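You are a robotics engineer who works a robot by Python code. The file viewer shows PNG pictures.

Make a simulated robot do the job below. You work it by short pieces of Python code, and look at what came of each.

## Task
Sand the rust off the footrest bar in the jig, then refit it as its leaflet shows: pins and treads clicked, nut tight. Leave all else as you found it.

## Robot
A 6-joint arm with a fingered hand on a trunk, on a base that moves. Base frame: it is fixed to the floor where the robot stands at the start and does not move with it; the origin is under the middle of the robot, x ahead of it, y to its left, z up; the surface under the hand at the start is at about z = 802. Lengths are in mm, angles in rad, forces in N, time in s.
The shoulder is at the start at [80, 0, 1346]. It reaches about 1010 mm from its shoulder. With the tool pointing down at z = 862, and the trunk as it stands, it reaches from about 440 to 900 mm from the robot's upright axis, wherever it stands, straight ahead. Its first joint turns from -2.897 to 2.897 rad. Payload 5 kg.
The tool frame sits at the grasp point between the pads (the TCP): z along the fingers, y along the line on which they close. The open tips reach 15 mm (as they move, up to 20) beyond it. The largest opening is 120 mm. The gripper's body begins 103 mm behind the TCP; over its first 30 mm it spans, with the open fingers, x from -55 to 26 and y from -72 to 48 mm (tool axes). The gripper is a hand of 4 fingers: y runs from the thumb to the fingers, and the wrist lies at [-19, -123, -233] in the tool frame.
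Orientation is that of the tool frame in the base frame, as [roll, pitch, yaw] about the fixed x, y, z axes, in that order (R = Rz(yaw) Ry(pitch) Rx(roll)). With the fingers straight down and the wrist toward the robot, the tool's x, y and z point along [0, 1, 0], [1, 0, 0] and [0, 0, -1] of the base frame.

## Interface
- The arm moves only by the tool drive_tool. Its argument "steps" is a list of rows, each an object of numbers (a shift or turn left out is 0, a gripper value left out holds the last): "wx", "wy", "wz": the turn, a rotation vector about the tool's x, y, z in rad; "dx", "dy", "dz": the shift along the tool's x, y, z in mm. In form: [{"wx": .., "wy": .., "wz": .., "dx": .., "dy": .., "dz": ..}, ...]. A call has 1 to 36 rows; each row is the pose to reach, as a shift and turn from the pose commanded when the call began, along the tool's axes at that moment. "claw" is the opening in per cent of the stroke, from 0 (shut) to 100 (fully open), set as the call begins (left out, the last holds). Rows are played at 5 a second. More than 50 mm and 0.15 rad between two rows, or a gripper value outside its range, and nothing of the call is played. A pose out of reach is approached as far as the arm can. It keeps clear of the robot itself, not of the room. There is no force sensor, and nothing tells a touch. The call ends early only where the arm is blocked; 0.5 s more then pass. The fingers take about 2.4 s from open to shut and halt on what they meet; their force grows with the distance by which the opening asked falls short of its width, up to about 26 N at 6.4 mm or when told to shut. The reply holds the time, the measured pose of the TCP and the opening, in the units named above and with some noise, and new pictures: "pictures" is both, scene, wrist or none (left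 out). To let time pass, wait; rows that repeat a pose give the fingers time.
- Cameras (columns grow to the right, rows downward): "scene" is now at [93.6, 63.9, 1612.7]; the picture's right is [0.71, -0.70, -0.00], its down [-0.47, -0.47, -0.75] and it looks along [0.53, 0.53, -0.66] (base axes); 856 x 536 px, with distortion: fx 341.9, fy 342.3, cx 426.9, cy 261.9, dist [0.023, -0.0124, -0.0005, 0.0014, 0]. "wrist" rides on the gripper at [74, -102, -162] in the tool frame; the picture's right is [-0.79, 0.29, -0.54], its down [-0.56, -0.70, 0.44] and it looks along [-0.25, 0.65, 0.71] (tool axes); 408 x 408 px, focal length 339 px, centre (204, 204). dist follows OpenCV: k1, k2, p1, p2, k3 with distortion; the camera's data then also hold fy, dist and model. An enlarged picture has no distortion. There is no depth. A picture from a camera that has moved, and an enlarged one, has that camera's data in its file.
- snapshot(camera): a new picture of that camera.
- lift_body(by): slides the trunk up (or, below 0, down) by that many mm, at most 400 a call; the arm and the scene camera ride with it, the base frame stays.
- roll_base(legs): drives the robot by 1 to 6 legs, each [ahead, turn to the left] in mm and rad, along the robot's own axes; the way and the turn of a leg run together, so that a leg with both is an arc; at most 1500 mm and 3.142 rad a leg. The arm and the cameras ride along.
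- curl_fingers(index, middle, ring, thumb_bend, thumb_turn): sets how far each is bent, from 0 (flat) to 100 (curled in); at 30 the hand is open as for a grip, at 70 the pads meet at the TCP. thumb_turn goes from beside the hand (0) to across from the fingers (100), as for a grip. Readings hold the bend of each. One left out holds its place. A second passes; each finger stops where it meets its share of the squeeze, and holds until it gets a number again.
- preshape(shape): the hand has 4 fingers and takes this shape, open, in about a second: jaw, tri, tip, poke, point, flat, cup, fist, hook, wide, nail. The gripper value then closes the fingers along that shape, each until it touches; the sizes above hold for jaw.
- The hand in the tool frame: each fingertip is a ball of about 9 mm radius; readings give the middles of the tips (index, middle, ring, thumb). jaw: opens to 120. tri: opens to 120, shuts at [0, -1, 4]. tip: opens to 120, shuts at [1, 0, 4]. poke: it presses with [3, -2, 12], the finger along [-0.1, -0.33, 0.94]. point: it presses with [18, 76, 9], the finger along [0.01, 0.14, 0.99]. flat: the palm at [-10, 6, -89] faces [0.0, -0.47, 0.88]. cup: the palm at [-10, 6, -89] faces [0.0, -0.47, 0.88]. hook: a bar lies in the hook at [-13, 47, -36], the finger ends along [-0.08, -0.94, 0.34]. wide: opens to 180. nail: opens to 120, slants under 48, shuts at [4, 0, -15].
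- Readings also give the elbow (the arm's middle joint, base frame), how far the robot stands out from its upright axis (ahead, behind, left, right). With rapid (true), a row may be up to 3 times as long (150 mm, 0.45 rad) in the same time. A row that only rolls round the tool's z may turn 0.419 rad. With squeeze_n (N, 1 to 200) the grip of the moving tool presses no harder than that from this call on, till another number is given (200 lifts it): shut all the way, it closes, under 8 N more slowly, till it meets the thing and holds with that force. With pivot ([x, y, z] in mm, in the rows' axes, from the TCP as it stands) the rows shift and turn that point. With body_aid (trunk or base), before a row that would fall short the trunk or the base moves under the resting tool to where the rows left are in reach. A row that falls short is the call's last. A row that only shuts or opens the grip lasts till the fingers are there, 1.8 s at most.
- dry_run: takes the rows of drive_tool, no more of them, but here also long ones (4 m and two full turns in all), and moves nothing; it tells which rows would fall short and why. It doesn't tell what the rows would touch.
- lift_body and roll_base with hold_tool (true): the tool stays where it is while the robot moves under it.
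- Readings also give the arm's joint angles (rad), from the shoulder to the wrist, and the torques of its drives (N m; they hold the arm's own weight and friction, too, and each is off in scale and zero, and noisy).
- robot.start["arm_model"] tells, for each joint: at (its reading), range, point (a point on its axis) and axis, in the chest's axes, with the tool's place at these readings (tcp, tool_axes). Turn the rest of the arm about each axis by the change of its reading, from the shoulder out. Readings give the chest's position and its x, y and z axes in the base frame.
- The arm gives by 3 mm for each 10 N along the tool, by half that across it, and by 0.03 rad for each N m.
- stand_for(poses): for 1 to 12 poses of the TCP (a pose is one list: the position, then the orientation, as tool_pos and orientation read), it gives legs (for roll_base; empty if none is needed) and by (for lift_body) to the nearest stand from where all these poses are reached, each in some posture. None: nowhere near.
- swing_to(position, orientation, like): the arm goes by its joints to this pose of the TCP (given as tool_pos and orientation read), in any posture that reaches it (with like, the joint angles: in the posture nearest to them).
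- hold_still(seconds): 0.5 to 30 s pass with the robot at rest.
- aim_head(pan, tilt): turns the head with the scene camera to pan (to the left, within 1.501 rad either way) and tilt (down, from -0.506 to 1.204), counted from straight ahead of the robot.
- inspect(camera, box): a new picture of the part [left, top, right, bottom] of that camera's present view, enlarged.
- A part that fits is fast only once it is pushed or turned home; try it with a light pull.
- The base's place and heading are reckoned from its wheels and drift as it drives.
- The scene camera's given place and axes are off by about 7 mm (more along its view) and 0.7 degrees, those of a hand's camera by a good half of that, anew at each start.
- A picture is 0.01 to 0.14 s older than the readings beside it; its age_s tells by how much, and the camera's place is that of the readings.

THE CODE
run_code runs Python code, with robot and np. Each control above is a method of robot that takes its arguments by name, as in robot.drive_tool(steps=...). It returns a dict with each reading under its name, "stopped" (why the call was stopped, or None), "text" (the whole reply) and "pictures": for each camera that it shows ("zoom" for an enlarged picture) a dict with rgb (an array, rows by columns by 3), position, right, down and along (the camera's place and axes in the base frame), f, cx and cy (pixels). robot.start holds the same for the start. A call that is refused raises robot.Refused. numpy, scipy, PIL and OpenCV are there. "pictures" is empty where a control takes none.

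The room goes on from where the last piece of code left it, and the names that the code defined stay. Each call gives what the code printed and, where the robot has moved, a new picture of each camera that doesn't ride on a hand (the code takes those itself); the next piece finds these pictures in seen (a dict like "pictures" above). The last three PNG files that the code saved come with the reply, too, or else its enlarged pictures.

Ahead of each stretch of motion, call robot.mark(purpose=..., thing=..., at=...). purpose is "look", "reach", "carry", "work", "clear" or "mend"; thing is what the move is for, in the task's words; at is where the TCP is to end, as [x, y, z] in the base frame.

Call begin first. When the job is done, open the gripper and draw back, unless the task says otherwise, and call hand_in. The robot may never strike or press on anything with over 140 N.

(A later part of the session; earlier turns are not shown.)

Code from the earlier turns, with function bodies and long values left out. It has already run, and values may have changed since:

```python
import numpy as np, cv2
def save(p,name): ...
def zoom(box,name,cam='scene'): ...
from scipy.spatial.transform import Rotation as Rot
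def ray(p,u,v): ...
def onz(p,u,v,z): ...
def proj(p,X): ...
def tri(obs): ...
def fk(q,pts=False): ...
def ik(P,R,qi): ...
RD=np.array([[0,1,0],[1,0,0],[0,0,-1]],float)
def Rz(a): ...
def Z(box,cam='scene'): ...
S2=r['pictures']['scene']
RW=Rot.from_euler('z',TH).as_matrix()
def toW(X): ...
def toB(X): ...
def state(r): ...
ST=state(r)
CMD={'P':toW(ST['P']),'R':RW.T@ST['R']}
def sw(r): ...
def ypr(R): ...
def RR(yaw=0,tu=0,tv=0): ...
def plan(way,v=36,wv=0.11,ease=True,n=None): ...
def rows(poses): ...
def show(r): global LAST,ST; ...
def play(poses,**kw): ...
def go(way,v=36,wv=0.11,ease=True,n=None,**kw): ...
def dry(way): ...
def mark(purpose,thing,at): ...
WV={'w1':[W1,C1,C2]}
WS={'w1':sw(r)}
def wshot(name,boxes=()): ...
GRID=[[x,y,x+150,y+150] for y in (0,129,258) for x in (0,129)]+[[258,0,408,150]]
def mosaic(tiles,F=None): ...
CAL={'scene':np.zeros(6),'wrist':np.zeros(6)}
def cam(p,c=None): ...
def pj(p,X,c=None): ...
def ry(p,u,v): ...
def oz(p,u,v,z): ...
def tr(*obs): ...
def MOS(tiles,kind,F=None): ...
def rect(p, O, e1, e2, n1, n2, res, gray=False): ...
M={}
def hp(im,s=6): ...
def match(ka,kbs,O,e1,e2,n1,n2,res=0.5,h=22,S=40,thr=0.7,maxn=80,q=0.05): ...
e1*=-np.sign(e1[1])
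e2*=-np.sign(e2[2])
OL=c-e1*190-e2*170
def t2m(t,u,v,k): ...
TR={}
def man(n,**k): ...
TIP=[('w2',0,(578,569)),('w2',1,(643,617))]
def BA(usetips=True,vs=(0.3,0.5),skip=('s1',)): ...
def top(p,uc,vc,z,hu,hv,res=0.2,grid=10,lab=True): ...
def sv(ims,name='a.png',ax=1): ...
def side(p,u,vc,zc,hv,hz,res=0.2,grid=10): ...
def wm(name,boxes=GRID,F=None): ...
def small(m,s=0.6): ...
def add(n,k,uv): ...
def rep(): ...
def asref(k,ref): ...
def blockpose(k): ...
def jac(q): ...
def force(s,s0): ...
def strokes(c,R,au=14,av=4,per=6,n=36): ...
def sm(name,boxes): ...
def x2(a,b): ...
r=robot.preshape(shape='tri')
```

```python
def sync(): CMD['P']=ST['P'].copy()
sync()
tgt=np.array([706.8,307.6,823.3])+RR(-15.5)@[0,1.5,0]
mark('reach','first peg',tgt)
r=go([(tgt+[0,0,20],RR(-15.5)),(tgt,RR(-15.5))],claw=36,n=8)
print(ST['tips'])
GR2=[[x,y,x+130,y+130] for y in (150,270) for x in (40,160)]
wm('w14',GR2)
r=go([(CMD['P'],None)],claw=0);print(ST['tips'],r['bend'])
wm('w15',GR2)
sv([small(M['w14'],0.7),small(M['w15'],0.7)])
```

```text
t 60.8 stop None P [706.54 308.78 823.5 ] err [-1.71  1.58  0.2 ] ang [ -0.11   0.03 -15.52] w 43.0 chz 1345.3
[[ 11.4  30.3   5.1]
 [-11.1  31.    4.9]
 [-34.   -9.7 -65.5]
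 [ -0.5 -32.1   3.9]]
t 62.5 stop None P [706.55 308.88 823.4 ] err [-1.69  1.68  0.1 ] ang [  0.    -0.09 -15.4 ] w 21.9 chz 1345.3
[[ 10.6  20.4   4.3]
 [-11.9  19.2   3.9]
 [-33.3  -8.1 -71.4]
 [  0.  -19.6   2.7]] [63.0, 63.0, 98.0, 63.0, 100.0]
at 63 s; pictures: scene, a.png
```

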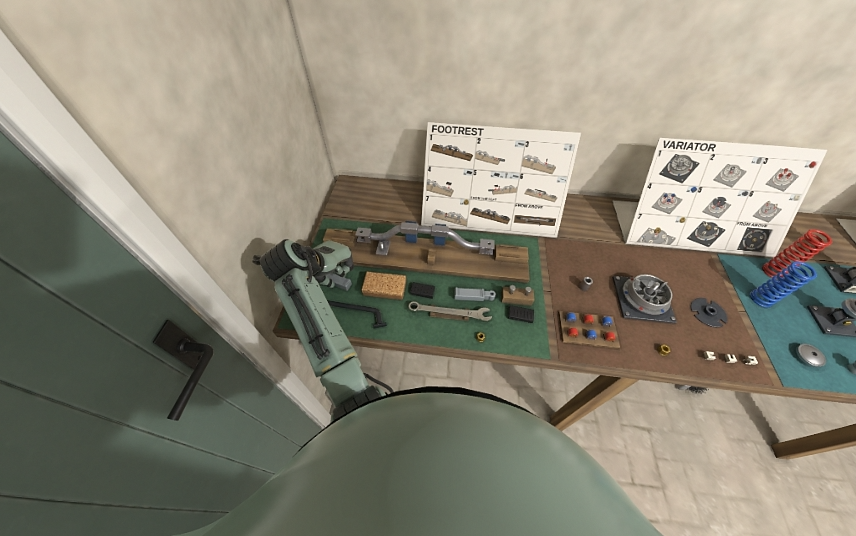

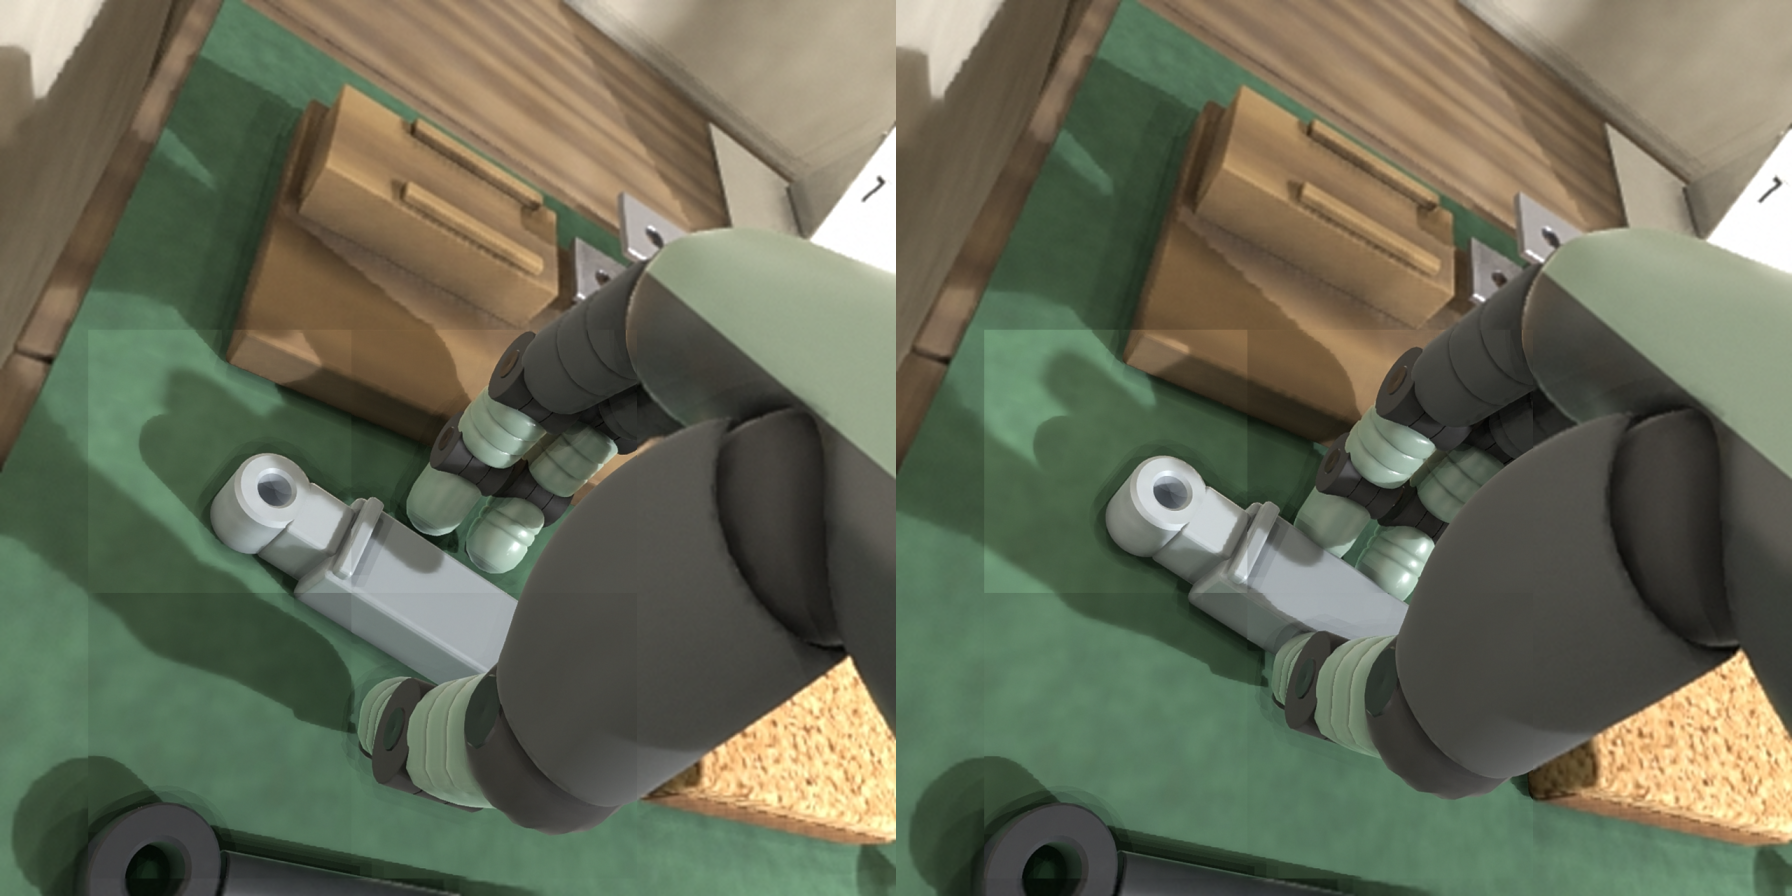

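```python
mark('carry','first peg',[845,-186,878])
r=go([([708,305,858],RR(-14)),([735,150,905],RR(-6)),([790,-110,905],RR(0)),([840,-184,892],RR(0)),([845,-186,878],RR(0))],v=42)
print(ST['tips'])
GR3=[[x,y,x+130,y+130] for y in (30,150,270) for x in (20,140)]
wm('w16',GR3)
def intool(k):
    m=dict(M[k]);s=WS[k];Rm=RW@RD@s['R'].T@RW.T
    m['position']=RW@RD@s['R'].T@(RW.T@m['position']-s['P'])
    for a in ('right','down','along'): m[a]=Rm@m[a]
    return m
def crop(m,box,s=1):
    x0,y0,x1,y1=[int((b-204)/338.9*m['f']+(m['cx'] if i%2==0 else m['cy'])) for i,b in enumerate(box)]
    return cv2.resize(m['rgb'][max(y0,0):y1,max(x0,0):x1],None,fx=s,fy=s,interpolation=cv2.INTER_AREA)
sv(crop(M['w16'],[0,60,280,380],0.9))
sv([top(intool('w15'),0,25,0.3,25,45,0.13),top(intool('w16'),0,25,0.3,25,45,0.13)],'b.png')
for k in ('w14','w15','w16'): print(cam(intool(k))[0])
```

```text
t 66.8 stop None P [ 842.75 -185.04  876.3 ] err [-2.25  0.96 -1.7 ] ang [-0.23  0.15 -0.1 ] w 21.2 chz 1345.3
[[ 10.6  20.4   4.3]
 [-11.9  19.2   3.9]
 [-32.6  -4.8 -78.3]
 [ -1.  -19.2   3. ]]
[-100.13   72.54  160.6 ]
[-99.73  72.96 160.67]
[-97.81  73.45 162.55]
at 67 s; pictures: scene, a.png, b.png
```

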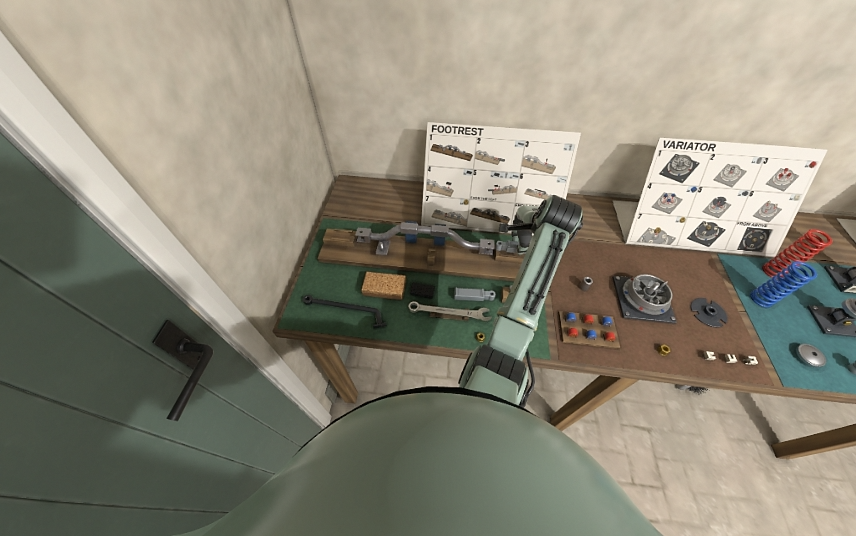

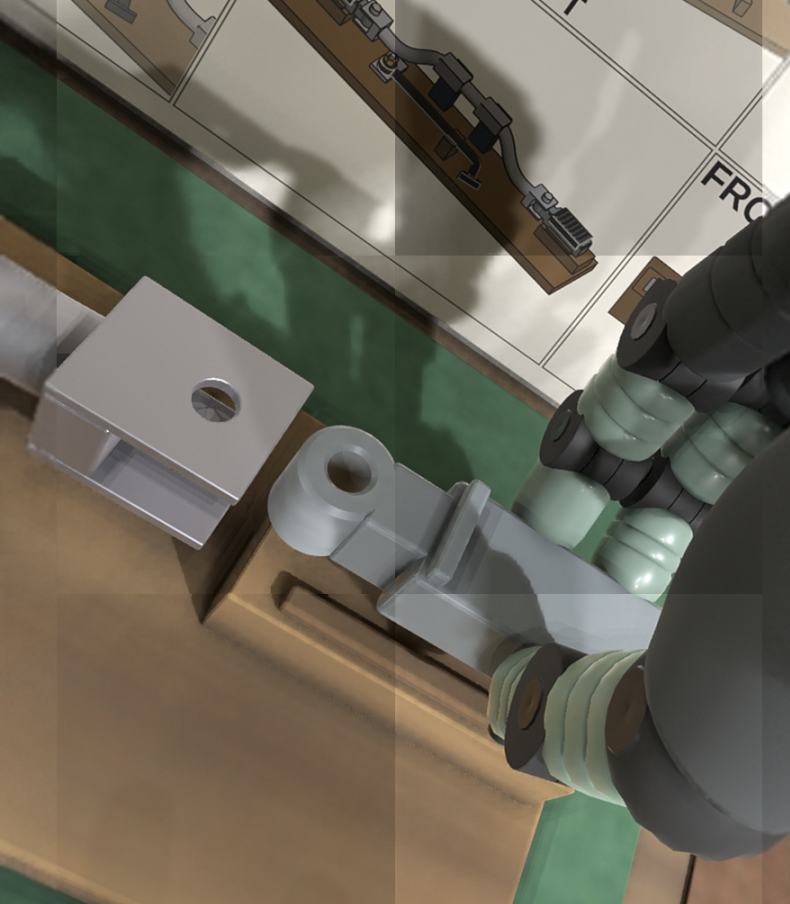

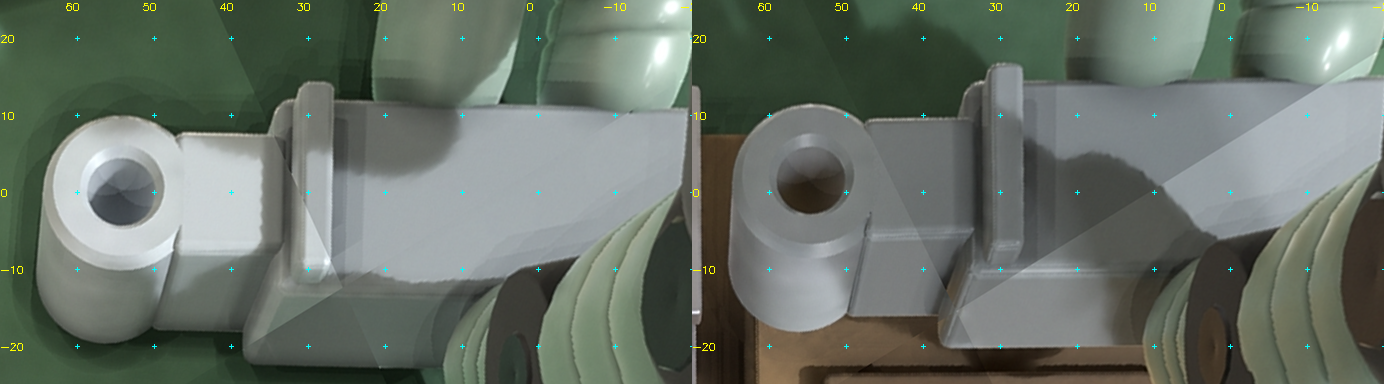

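```python
def rawcam(p): return cam(dict(p,kind='wrist'),np.zeros(6))
rel=[]
for k in WS:
    p=WV[k][0];o,R=rawcam(p);s=WS[k]
    rel.append((s['R'].T@(o-s['P']),Rot.from_matrix(s['R'].T@R)))
Rm=Rot.concatenate([b for a,b in rel]).mean();tm=np.mean([a for a,b in rel],0)
for k,(a,b) in zip(WS,rel): print(k,a,(Rm.inv()*b).as_rotvec()*1000,[round(t['age_s'],2) for t in WV[k]][:2],np.ptp([t['position'] for t in WV[k]],axis=0))
print(tm,Rm.as_matrix().T)
def camtool(p):
    o,R=rawcam(p);Rt=R@Rm.as_matrix().T;return o-Rt@tm,Rt
for k in WS: P,R=camtool(WV[k][-1]);print(k,P,ypr(R),WS[k]['P'])
```

```text
w1 [  73.43 -100.29 -162.36] [-0.68  0.02 -2.11] [0.07, 0.07] [0. 0. 0.]
w2 [  73.92 -100.85 -162.71] [-0.28  0.14 -0.31] [0.1, 0.1] [0. 0. 0.]
w3 [  74.66 -101.22 -161.99] [ 0.19 -0.14 -0.  ] [0.07, 0.07] [0. 0. 0.]
w4 [  74.75 -100.11 -162.04] [ 0.62  1.53 -0.83] [0.08, 0.08] [0. 0. 0.]
w5 [  74.99  -99.9  -162.09] [-1.07  1.98 -2.36] [0.08, 0.08] [0. 0. 0.]
w6 [  74.57 -100.4  -161.74] [0.89 2.45 0.65] [0.09, 0.09] [0. 0. 0.]
w7 [  73.11 -101.79 -161.94] [0.89 0.09 2.23] [0.08, 0.08] [0. 0. 0.]
w8 [  73.27  -99.61 -162.61] [ 1.39 -0.76  1.99] [0.07, 0.07] [0. 0. 0.]
w9 [  75.96  -98.14 -161.56] [-0.01 -1.69  0.22] [0.1, 0.1] [0. 0. 0.]
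w10 [  74.21 -100.25 -162.32] [-0.41 -1.31  2.11] [0.09, 0.09] [0. 0. 0.]
w11 [  72.99 -100.32 -161.95] [ 0.2  -2.39 -0.61] [0.09, 0.09] [0. 0. 0.]
w12 [  73.98 -101.03 -161.64] [0.29 2.52 1.06] [0.1, 0.1] [0. 0. 0.]
w13 [  73.49 -102.32 -162.71] [-0.22 -1.02 -0.94] [0.09, 0.08] [0.1 0.  0. ]
w14 [  72.93 -101.12 -162.09] [ 0.51 -0.63 -0.12] [0.09, 0.09] [0. 0. 0.]
w15 [  73.35 -100.71 -162.16] [-1.95 -0.12 -0.09] [0.1, 0.1] [0. 0. 0.]
w16 [  73.84  -98.79 -164.04] [-0.33 -0.67 -0.9 ] [0.08, 0.08] [0. 0. 0.]
[  73.97 -100.43 -162.25] [[-0.79  0.29 -0.54]
 [-0.56 -0.7   0.44]
 [-0.25  0.65  0.71]]
w1 [ 662.67 -215.6   981.12] [-0.09  0.03 -0.04] [ 662.62 -214.92  981.  ]
w2 [680.74 -19.12 974.57] [-0.14 -0.02 -0.1 ] [681.2  -19.01 974.1 ]
w3 [708.46 181.01 900.24] [-0.11  0.03 -0.09] [709.23 180.27 900.5 ]
w4 [703.11 177.88 822.91] [-0.08  0.08  0.48] [702.59 177.3  822.9 ]
w5 [703.08 177.83 822.95] [-0.07  0.05  0.48] [702.59 177.3  822.9 ]
w6 [847.2  270.95 897.39] [-0.06  0.08  0.41] [846.9  270.62 897.6 ]
w7 [845.25 267.55 887.2 ] [ 0.04 -0.17  0.46] [846.47 268.26 887.5 ]
w8 [847.08 269.19 887.32] [ 0.07 -0.09  0.51] [846.1  269.55 887.  ]
w9 [840.47 207.1  944.13] [0.13 0.03 0.56] [838.31 204.8  945.  ]
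w10 [ 848.7  -101.3   892.35] [0.07 0.01 0.46] [ 848.69 -101.78  892.5 ]
w11 [848.85 -99.86 885.28] [-0.15  0.04  0.45] [848.84 -99.26 885.8 ]
w12 [706.96 177.02 831.56] [-0.06 -0.08  1.69] [707.38 177.35 831.9 ]
w13 [707.57 305.68 868.84] [ -0.11  -0.02 -15.45] [709.5 305.5 868.5]
w14 [705.68 308.09 823.31] [ -0.09   0.03 -15.48] [706.54 308.78 823.5 ]
w15 [705.75 308.27 823.19] [ -0.03   0.   -15.45] [706.55 308.88 823.4 ]
w16 [ 844.31 -185.12  878.02] [-0.24  0.2  -0.06] [ 842.75 -185.04  876.3 ]
at 67 s; pictures: none, as the robot has not moved
```

```python
for k in WS:
    WS[k]=dict(WS[k]);WS[k]['P'],WS[k]['R']=camtool(WV[k][-1])
def show(r):
    global ST,LAST
    LAST=r;ST=sw(r);p=robot.snapshot(camera='wrist')['pictures']['wrist'];ST['P'],ST['R']=camtool(p)
    print('t',r['time'],'stop',r['stopped'],'P',ST['P'],'err',ST['P']-CMD['P'],'ang',ypr(ST['R']),'w',ST['w'])
ST=WS['w16']
sv([top(intool('w15'),0,25,0.5,20,45,0.13),top(intool('w16'),0,25,0.5,20,45,0.13)],'b.png')
sv([top(M['w16'],845,-100,868.4,22,28,0.1),top(M['w16'],845,-150,843.3,28,35,0.125)],'a.png')
```

```text
at 67 s; pictures: b.png, a.png
```

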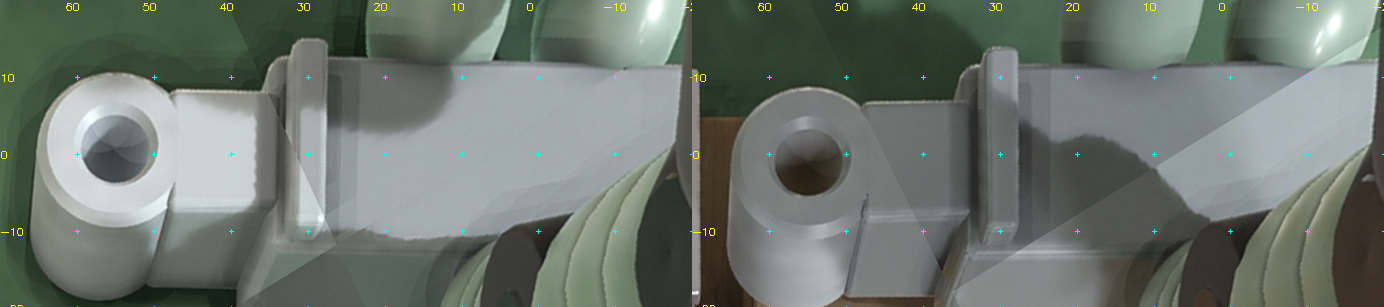

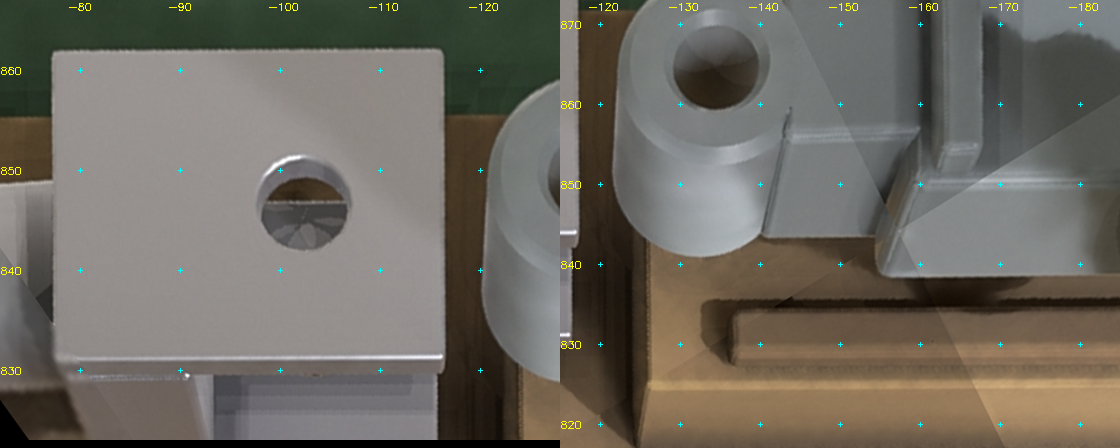

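```python
CMD['P']=CMD['P']+[-1.5,0.9,-0.6]
def show(r):
    global ST,LAST
    LAST=r;ST=sw(r);p=robot.snapshot(camera='wrist')['pictures']['wrist'];P,R=camtool(p)
    ST['P']=(ST['P']+P)/2;ST['R']=Rot.from_matrix([ST['R'],R,R]).mean().as_matrix()
    print('t',r['time'],'stop',r['stopped'],'P',ST['P'],'err',ST['P']-CMD['P'],'ang',ypr(ST['R']),'w',ST['w'])
def setpose(m,P,R):
    m['position']=RW@(P+R@tm);Rc=RW@R@Rm.as_matrix();m['right'],m['down'],m['along']=Rc.T
def wm(name,boxes=GRID,F=None,free=True):
    M[name]=MOS(wshot(name,boxes),'wrist',F);s=dict(ST)
    if free: s['P']=0.4*s['P']+0.6*CMD['P']
    WS[name]=s;setpose(M[name],s['P'],s['R']);return M[name]
FREE=ST
mark('carry','first peg',[846,-183,862])
r=go([([846,-184,868],RR(0,0.15,-0.1)),([846,-183,862],RR(0,0.15,-0.1))],v=6)
print(force(ST,FREE),ST['tips'])
GR4=[[x,y,x+100,y+100] for y in (150,245) for x in (20,115)]
wm('w17',GR4,free=False)
sv([top(intool('w17'),0,45,0.5,25,55,0.13),crop(M['w17'],[20,150,215,345],0.55)],'a.png')
```

```text
t 68.2 stop None P [ 845.78 -183.48  863.59] err [-0.22 -0.48  1.59] ang [ 0.24  0.02 -0.14] w 21.3
[-1.41 -0.13 -1.95] [[ 10.8  19.2   4.2]
 [-11.9  19.2   3.9]
 [-32.6  -4.8 -78.3]
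 [ -1.  -19.2   3. ]]
at 68 s; pictures: scene, a.png
```

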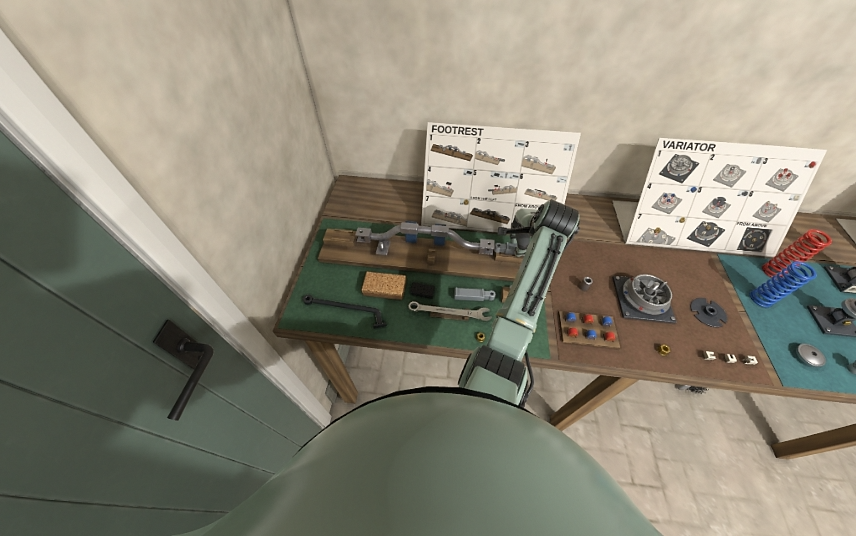

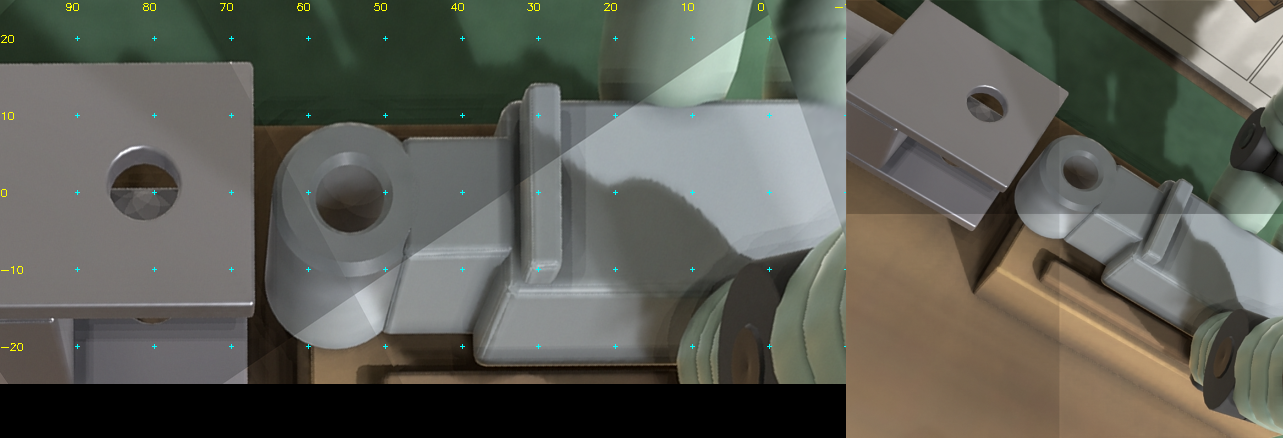

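```python
mark('work','slide the first peg into the right clevis',[844.6,-157,863])
p0=CMD['P'].copy()
r=go([(p0+[-1.2,4,0.7],None),(p0+[-1.3,26.0,0.7],None)],v=6)
print(force(ST,FREE),ST['tips'])
wm('w18',[[60,170,160,270],[115,200,215,300],[85,195,153,263]],free=False)
sv([top(intool('w18'),0,45,0.5,25,40,0.1),crop(M['w18'],[70,180,200,300],0.6)],'a.png')
```

```text
t 69.8 stop None P [ 844.64 -157.97  863.44] err [-0.06 -0.97  0.74] ang [ 0.23  0.03 -0.19] w 21.3
[-0.79  0.88 -3.79] [[ 10.8  19.2   4.2]
 [-12.1  20.1   4.1]
 [-32.6  -4.8 -78.3]
 [ -1.  -19.2   3. ]]
at 70 s; pictures: scene, a.png
```

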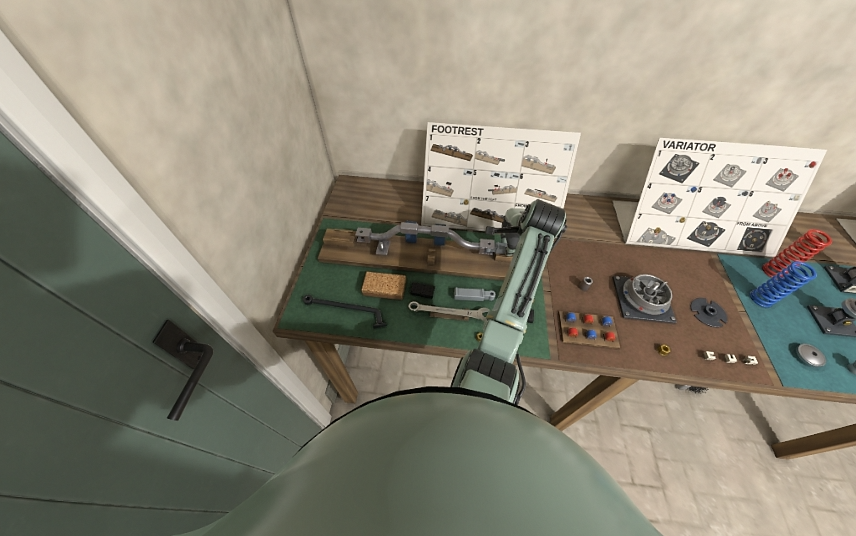

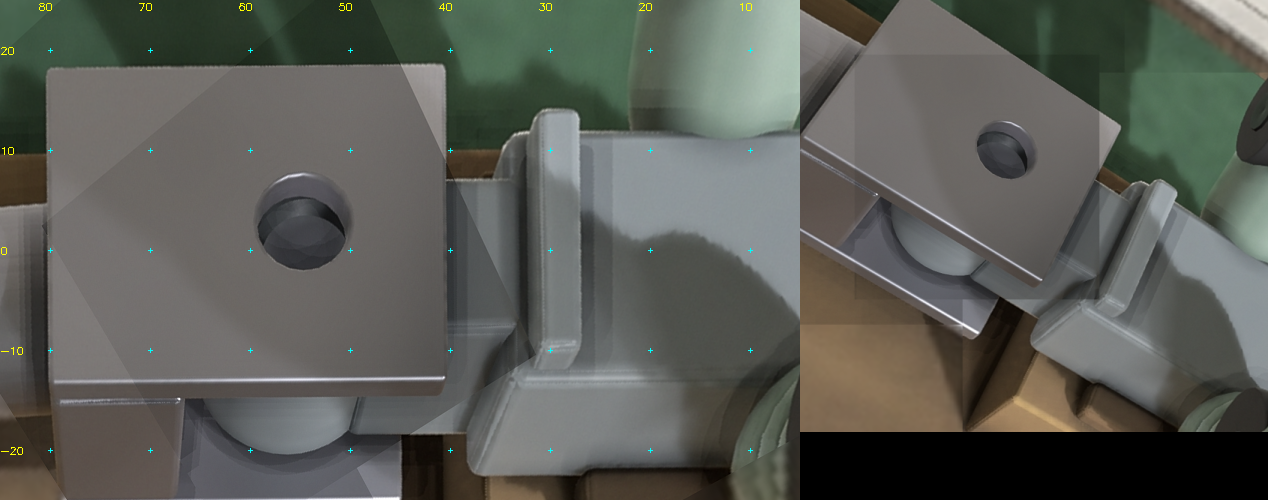

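```python
mark('clear','first peg',CMD['P'])
r=go([(CMD['P']+[0,0,0.5],None)],claw=36,n=2)
wm('w19',[[60,170,160,270],[115,200,215,300],[85,195,153,263]])
sv([top(intool('w19'),0,45,0.5,22,35,0.12),top(M['w1'],713,-185,857,22,35,0.12)],'a.png')
sv([side(M['w1'],713.3,-185,840,45,35,0.15),side(M['s3'],713.3,-185,840,45,35,0.15)],'b.png')
```

```text
t 71.5 stop None P [ 844.29 -158.03  861.71] err [-0.41 -1.03 -1.49] ang [ 0.28  0.14 -0.13] w 42.0
at 72 s; pictures: scene, a.png, b.png
```

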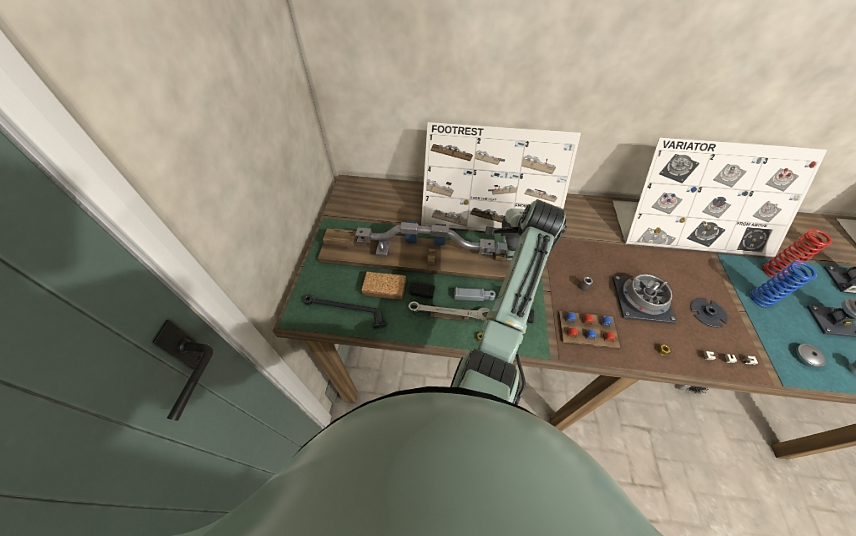

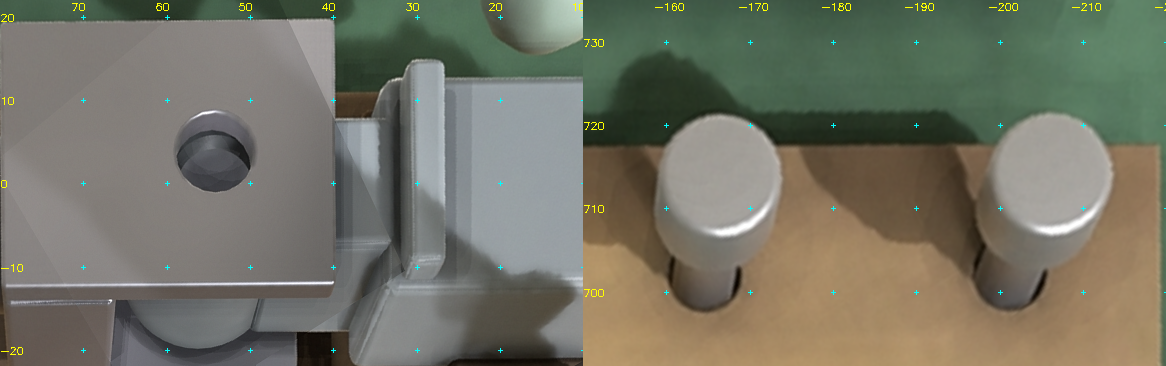

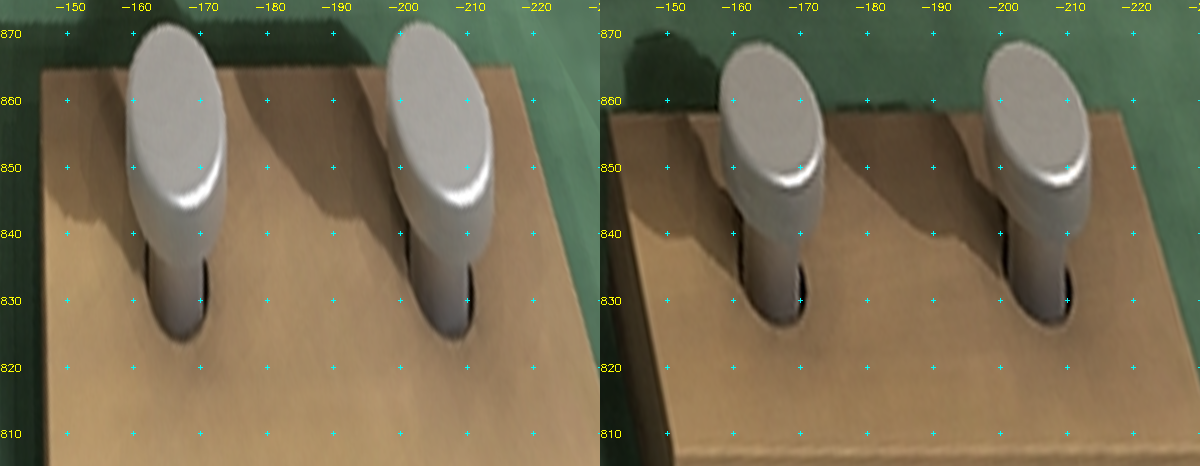

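```python
mark('reach','first pin',[711,-166,882])
r=go([([842,-158,888],RR(0)),([760,-163,900],RR(0)),([711,-166,882],RR(0))],v=34,claw=30)
wm('w20',[[x,y,x+130,y+130] for y in (30,150,270) for x in (60,170)])
sv(crop(M['w20'],[40,20,300,400],0.6),'a.png')
sv([top(M[k],713,-170,857,17,22,0.1) for k in ('s5','w1','w20')],'b.png')
print(ST['tips'])
```

```text
t 73.5 stop None P [ 711.03 -167.82  880.74] err [ 0.03 -1.82 -1.26] ang [ 0.23 -0.1  -0.13] w 36.4
[[ 10.6  27.1   4.9]
 [-11.1  27.1   3.7]
 [-33.7  -7.2 -64.9]
 [  0.1 -28.1   3.3]]
at 74 s; pictures: scene, a.png, b.png
```

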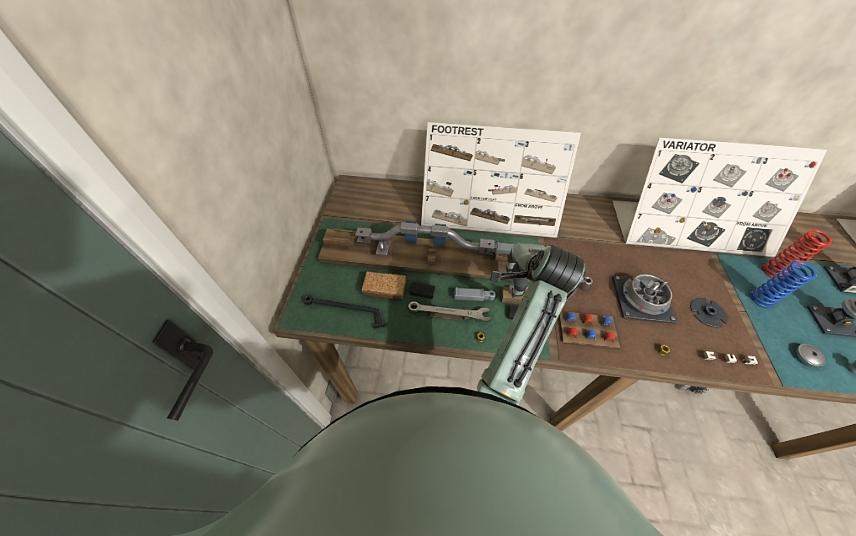

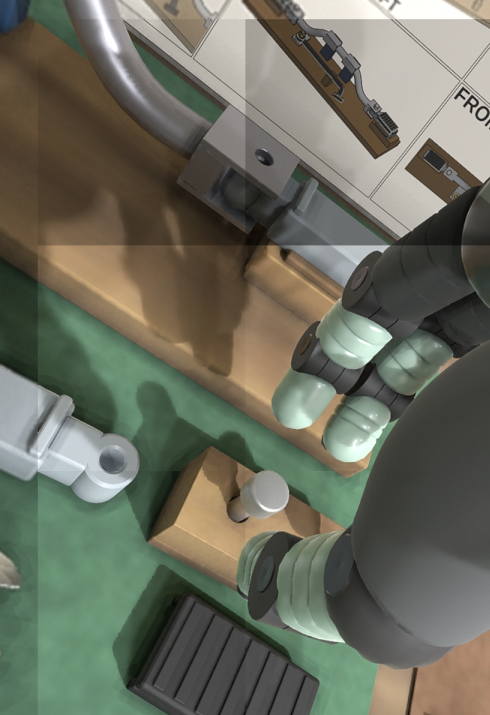

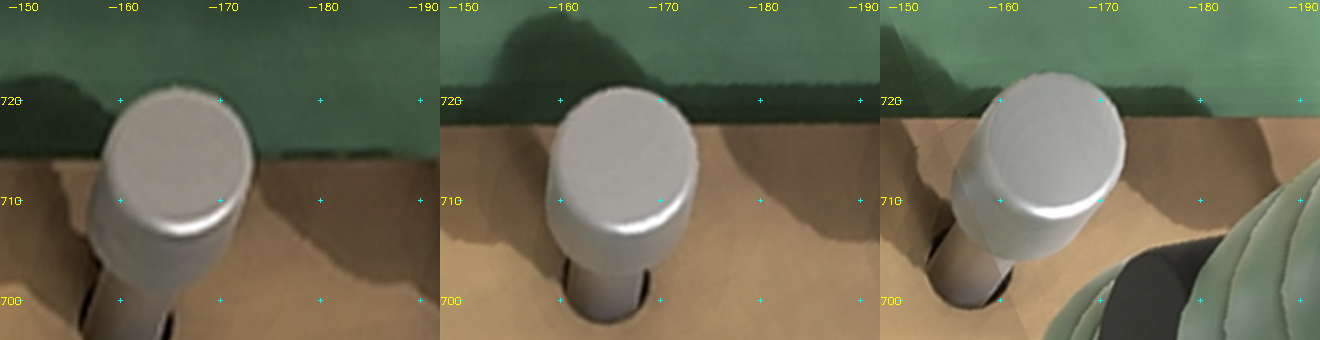

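```python
def ball(im,m,X,rad=9,col=(255,0,0)):
    o,R=cam(m);d=X-o;D=np.linalg.norm(d);d/=D;a=np.cross(d,[0,0,1.]);a/=np.linalg.norm(a);b=np.cross(d,a)
    t=np.linspace(0,2*np.pi,60)[:,None];rr=rad/np.sqrt(1-(rad/D)**2)
    for p in pj(m,X+rr*(np.cos(t)*a+np.sin(t)*b)): cv2.circle(im,(int(round(p[0])),int(round(p[1]))),1,col,-1)
def tipsview(k,tips=None):
    m=dict(M[k]);m['rgb']=m['rgb'].copy();s=WS[k]
    for t in (s['tips'] if tips is None else tips): ball(m['rgb'],m,s['P']+s['R']@np.array(t))
    return m
for k in ('w1','w2','w3','w4','w9','w13','w14','w15','w16'):
    pass
sv([crop(tipsview('w20',[(11,27.3,4.7),(-11.3,27.3,4.5),(0,-28.3,3.5)]),[150,190,270,340],1.3),crop(tipsview('w13'),[190,150,270,240],1.6)])
```

```text
at 74 s; pictures: a.png
```

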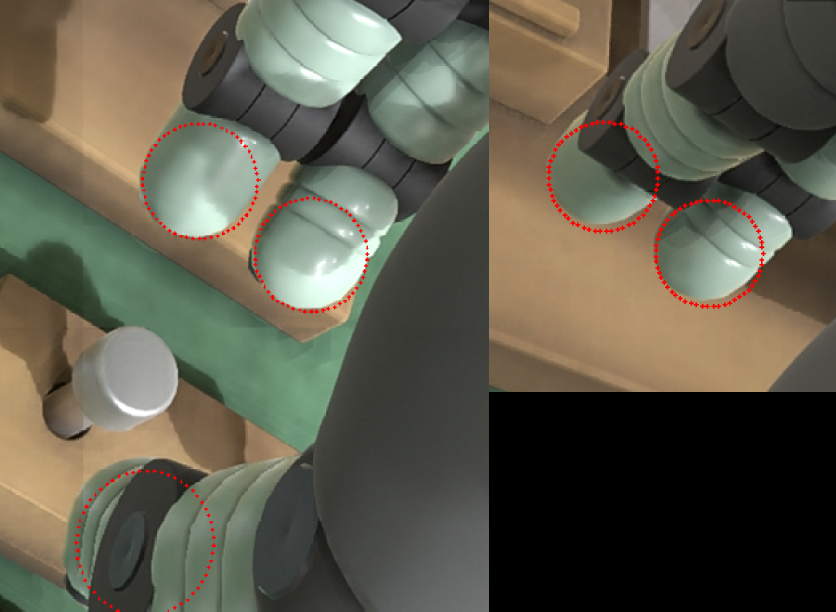

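```python
def addr(n,k,X): TR.setdefault(n,({},1.0))[0][k]=pj(M[k],np.array(X,float))
addr('pin1','s5',[713.9,-165.8,857]);addr('pin1','w1',[714.3,-166.5,857]);addr('pin1','w20',[715.6,-165.3,857])
for k in ('s2','s3'): TR['pin1'][0].pop(k,None)
addr('holeR','w16',[846.7,-102.3,868.4]);addr('holeR','s5',[844.7,-102.7,868.4])
addr('clR_fl','w16',[862.1,-77.3,868.4]);addr('clR_fl','s5',[860,-77.8,868.4])
addr('clR_fr','w16',[862.1,-116.3,868.4]);addr('clR_fr','s5',[860,-116.6,868.4])
addr('eyeA','s4',[722.3,361,823.7]);addr('eyeA','w13',[721.6,360.7,823.7])
addr('holeL','w9',[843.9,263.3,868.2])
def c2m(k,box,s,u,v):
    m=M[k];x0,y0=[int((b-204)/338.9*m['f']+(m['cx'] if i%2==0 else m['cy'])) for i,b in enumerate(box[:2])]
    return np.array([(u+.5)/s-.5+max(x0,0),(v+.5)/s-.5+max(y0,0)])
add('holeR','w20',c2m('w20',[40,20],0.6,264,157));add('eyeB','w20',c2m('w20',[40,20],0.6,114,458))
add('crL_fl','w13',(np.array([209,135])+.5)/.6-.5);add('mat_fl','w13',(np.array([138,61])+.5)/.6-.5)
for k in ('w16','w20'):
    mm=match('s3',[k],OL,e1,e2,940,660,maxn=200,thr=0.8)
    a=np.array([s[k] for o,s in mm]);med=np.median(a,0);c_=0
    for i,(o,s) in enumerate(mm):
        if np.abs(np.array(s[k])-med).max()<1.5: TR['L%s_%d'%(k,i)]=(o,1.2);c_+=1
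    print(k,c_,med)
s=WS['w20'];s['tips']=np.array([(11,27.3,4.7),(-11.3,27.3,4.5),(0,0,0),(0,-28.3,3.5)])
TIP+= [('w20',0,pj(M['w20'],s['P']+s['R']@s['tips'][0])+[0,-1]),('w20',1,pj(M['w20'],s['P']+s['R']@s['tips'][1])+[0,-1])]
x,PTS,SD,VD=BA(True,vs=(0.6,1.0))
CAL['scene']=x[:6].copy();CAL['wrist']=x[6:12].copy()
rep();print(VD)
```

```text
w16 13 [ 0.3 -0.9]
w20 17 [-1.3  1.5]
rms 0.2684751598600651 
scene [-0.78  2.5  -5.1  -1.6   3.93 -9.23] [2.35 2.69 2.81 2.9  2.43 1.6 ] 
wrist [-0.55  1.24  0.98  2.07  0.01 -1.52] [0.61 0.69 2.74 2.57 2.35 1.66]
holeL [843.33 262.45 868.42] [1.86 1.05 2.26] [0.41, 0.14, 0.47, 0.74]
clL_fl [857.15 275.99 868.96] [2.08 1.1  2.31] [0.41, 0.24, 0.65]
clL_fr [859.41 237.52 867.65] [2.02 1.07 2.27] [0.15, 0.29, 0.44]
clL_nl [826.5  276.02 868.07] [2.24 1.09 2.36] [0.84, 0.55, 0.3]
stud [801.81 194.7  875.27] [1.89 1.05 2.21] [0.62, 0.31, 0.53]
crL_fl [862.94 375.07 843.2 ] [1.78 1.39 2.15] [0.71, 0.23, 0.7]
crL_nl [818.93 373.97 845.16] [5.51 3.28 6.03] [0.1, 0.1]
mat_fl [940.3  420.58 804.  ] [2.22 1.61 2.46] [0.46, 0.21, 0.45]
holeR [ 844.98 -102.07  869.46] [1.92 1.06 2.29] [1.07, 0.14, 0.6, 0.3, 0.19, 0.74]
crR_fr [ 864.21 -214.04  847.87] [5.5  1.91 5.91] [0.55, 0.39, 0.53]
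pin1 [ 715.29 -166.35  856.38] [2.   1.17 2.71] [0.83, 0.48, 0.35]
pin2 [ 713.07 -205.07  859.92] [3.3 1.6 5.2] [0.71, 0.45, 0.38]
eyeB [ 711.11 -118.47  823.87] [2.05 1.09 2.97] [0.87, 0.48, 0.95, 1.19]
t17 [646.28 -61.87 821.77] [1.85 1.18 2.73] [0.31, 0.31]
blue1 [865.69 107.62 817.59] [14.97  2.86 17.17] [0.04, 0.04]
blue2 [864.17  22.31 819.72] [5.53 1.16 6.39] [0.09, 0.09]
treadA_nr [686.08  37.92 817.65] [2.18 1.12 3.67] [1.35, 1.35]
treadA_fr [716.13  35.28 823.17] [2.59 1.1  4.27] [0.72, 0.72]
bush [ 777.53 -371.27  837.32] [2.08 1.67 2.45] [0.2, 0.2]
clR_fl [860.09 -77.22 869.57] [2.29 1.11 2.89] [0.04, 0.04]
clR_fr [ 860.1  -115.96  869.84] [3.05 1.09 4.04] [0.08, 0.08]
eyeA [720.97 360.82 824.93] [1.82 1.4  3.08] [0.0, 0.0]
{'s2': array([ 0.1 ,  0.02,  0.08, -0.02, -0.03, -0.44]), 's3': array([-0.18,  0.05, -0.09, -0.07, -0.06,  0.25]), 's4': array([ 0.04, -0.09,  0.01,  0.24,  0.11,  0.07]), 's5': array([ 0.02,  0.07, -0.04, -0.17,  0.04, -0.03]), 'w1': array([ 0.15, -0.6 , -0.02,  0.62,  0.24,  0.83]), 'w13': array([ 0.22, -0.34, -0.11,  0.27,  0.17,  0.13]), 'w16': array([-0.39,  0.08, -0.05, -0.11, -0.28, -0.07]), 'w2': array([ 0.16,  0.03,  0.31,  0.22, -0.16, -0.72]), 'w20': array([ 0.25,  0.59, -0.11, -0.47,  0.21, -0.06]), 'w3': array([-0.46,  0.12, -0.09, -0.24, -0.18,  0.39]), 'w4': array([-0.33, -0.27, -0.01,  0.09, -0.27, -0.45]), 'w9': array([ 0.38,  0.31,  0.08, -0.2 ,  0.27, -0.12])}
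at 74 s; pictures: none, as the robot has not moved
```

```python
X=oz(M['w20'],*TR['pin1'][0]['w20'],856.4);print(X,WS['w20']['P'])
d=X-WS['w20']['P']+[-2.3,0.1,0.3]
tgt=CMD['P']+d
mark('reach','first pin',tgt)
r=go([(tgt+[0,0,10],None),(tgt,None)],v=12,claw=23)
GP=[[150,215,250,315],[170,240,238,308]]
wm('w21',GP)
r=go([(CMD['P'],None)],claw=0,squeeze_n=12);print(ST['tips'],r['bend'])
wm('w22',GP)
sv([crop(M['w21'],[150,215,250,315],0.9),crop(M['w22'],[150,215,250,315],0.9)])
```

```text
[ 715.67 -165.78  856.4 ] [ 711.01 -166.73  881.5 ]
t 74.8 stop None P [ 713.32 -164.55  856.7 ] err [-0.04  0.39 -0.51] ang [ 0.31  0.09 -0.11] w 26.4
t 76.3 stop None P [ 713.41 -164.68  856.66] err [ 0.05  0.27 -0.54] ang [ 0.31  0.08 -0.12] w 8.5
[[ 11.5   9.1   4.9]
 [-11.2  15.1   4.8]
 [-33.4  -8.4 -65.7]
 [  0.4 -15.8   3. ]] [69.0, 66.0, 95.0, 66.0, 100.0]
at 76 s; pictures: scene, a.png
```

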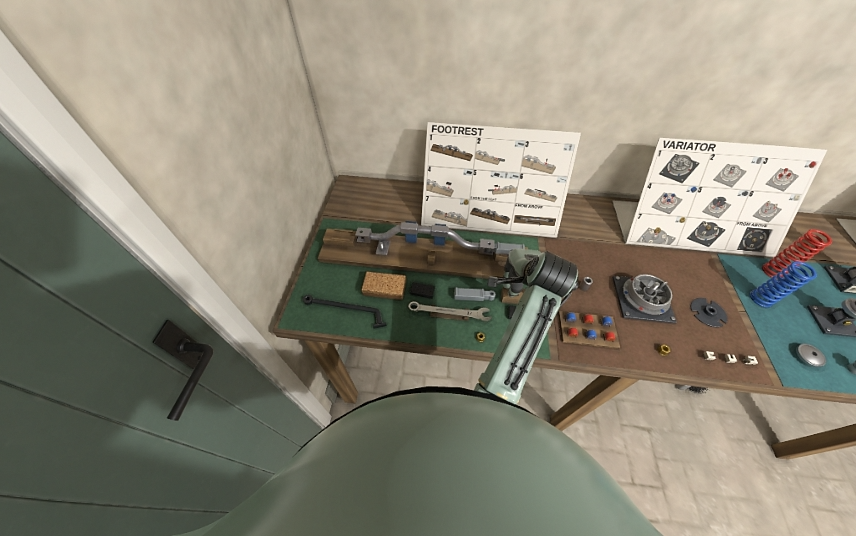

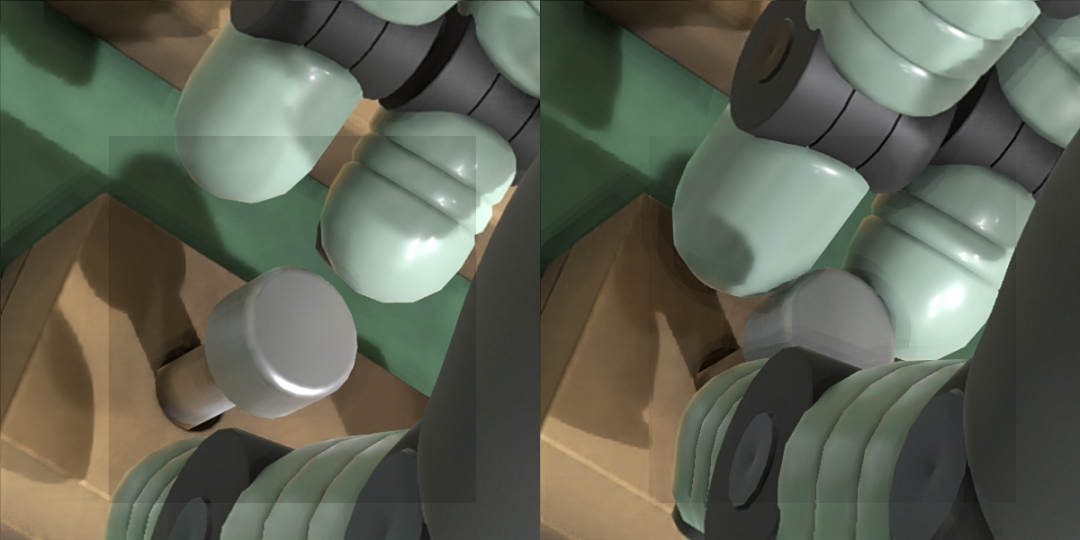

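```python
sv([top(intool('w21'),0,0,-0.4,22,22,0.09),top(intool('w22'),0,0,-0.4,22,22,0.09),crop(tipsview('w22'),[150,215,250,315],0.8)])
```

```text
at 76 s; pictures: a.png
```

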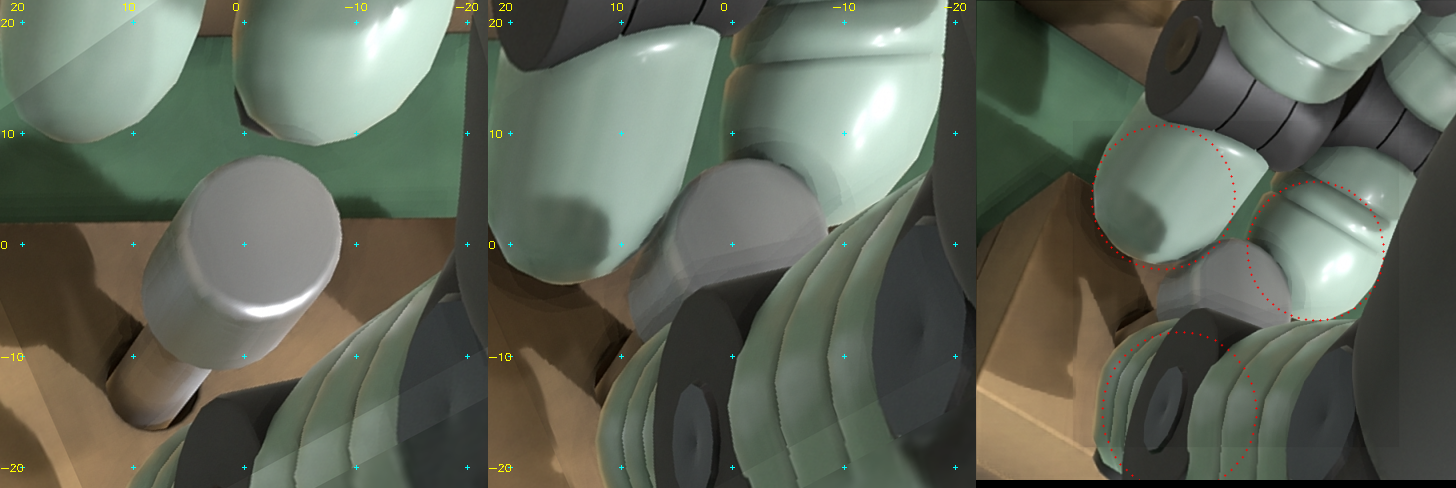

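```python
mark('carry','first pin',CMD['P']+[0,0,48])
PIN_PICK=CMD['P'].copy()
r=go([(CMD['P']+[0,0,48],None)],v=12,squeeze_n=16);print(ST['tips'],r['bend'])
GP=[[130,220,250,340],[140,255,208,323]]
wm('w23',GP)
def spx(X,k='s5'):
    p=seen['scene'] if 'scene' in seen else S2
    return proj(S2,toB(X))
def sat(name,X,h=35):
    u,v=spx(X);return sm(name,[[u-71,v-44,u+71,v+45]])
sat('s7',ST['P']+[0,0,-20])
sv([crop(M['w23'],[130,220,250,340],0.75),M['s7']['rgb'][:,200:700]])
```

```text
t 78.1 stop None P [ 712.87 -166.42  904.88] err [-0.49 -1.48 -0.32] ang [ 0.29  0.08 -0.1 ] w 6.5
[[ 11.6   4.7   3.2]
 [-12.2  13.4   5.4]
 [-32.7  -4.9 -78. ]
 [  0.6 -11.2   2.2]] [71.0, 67.0, 100.0, 68.0, 100.0]
at 78 s; pictures: scene, a.png
```

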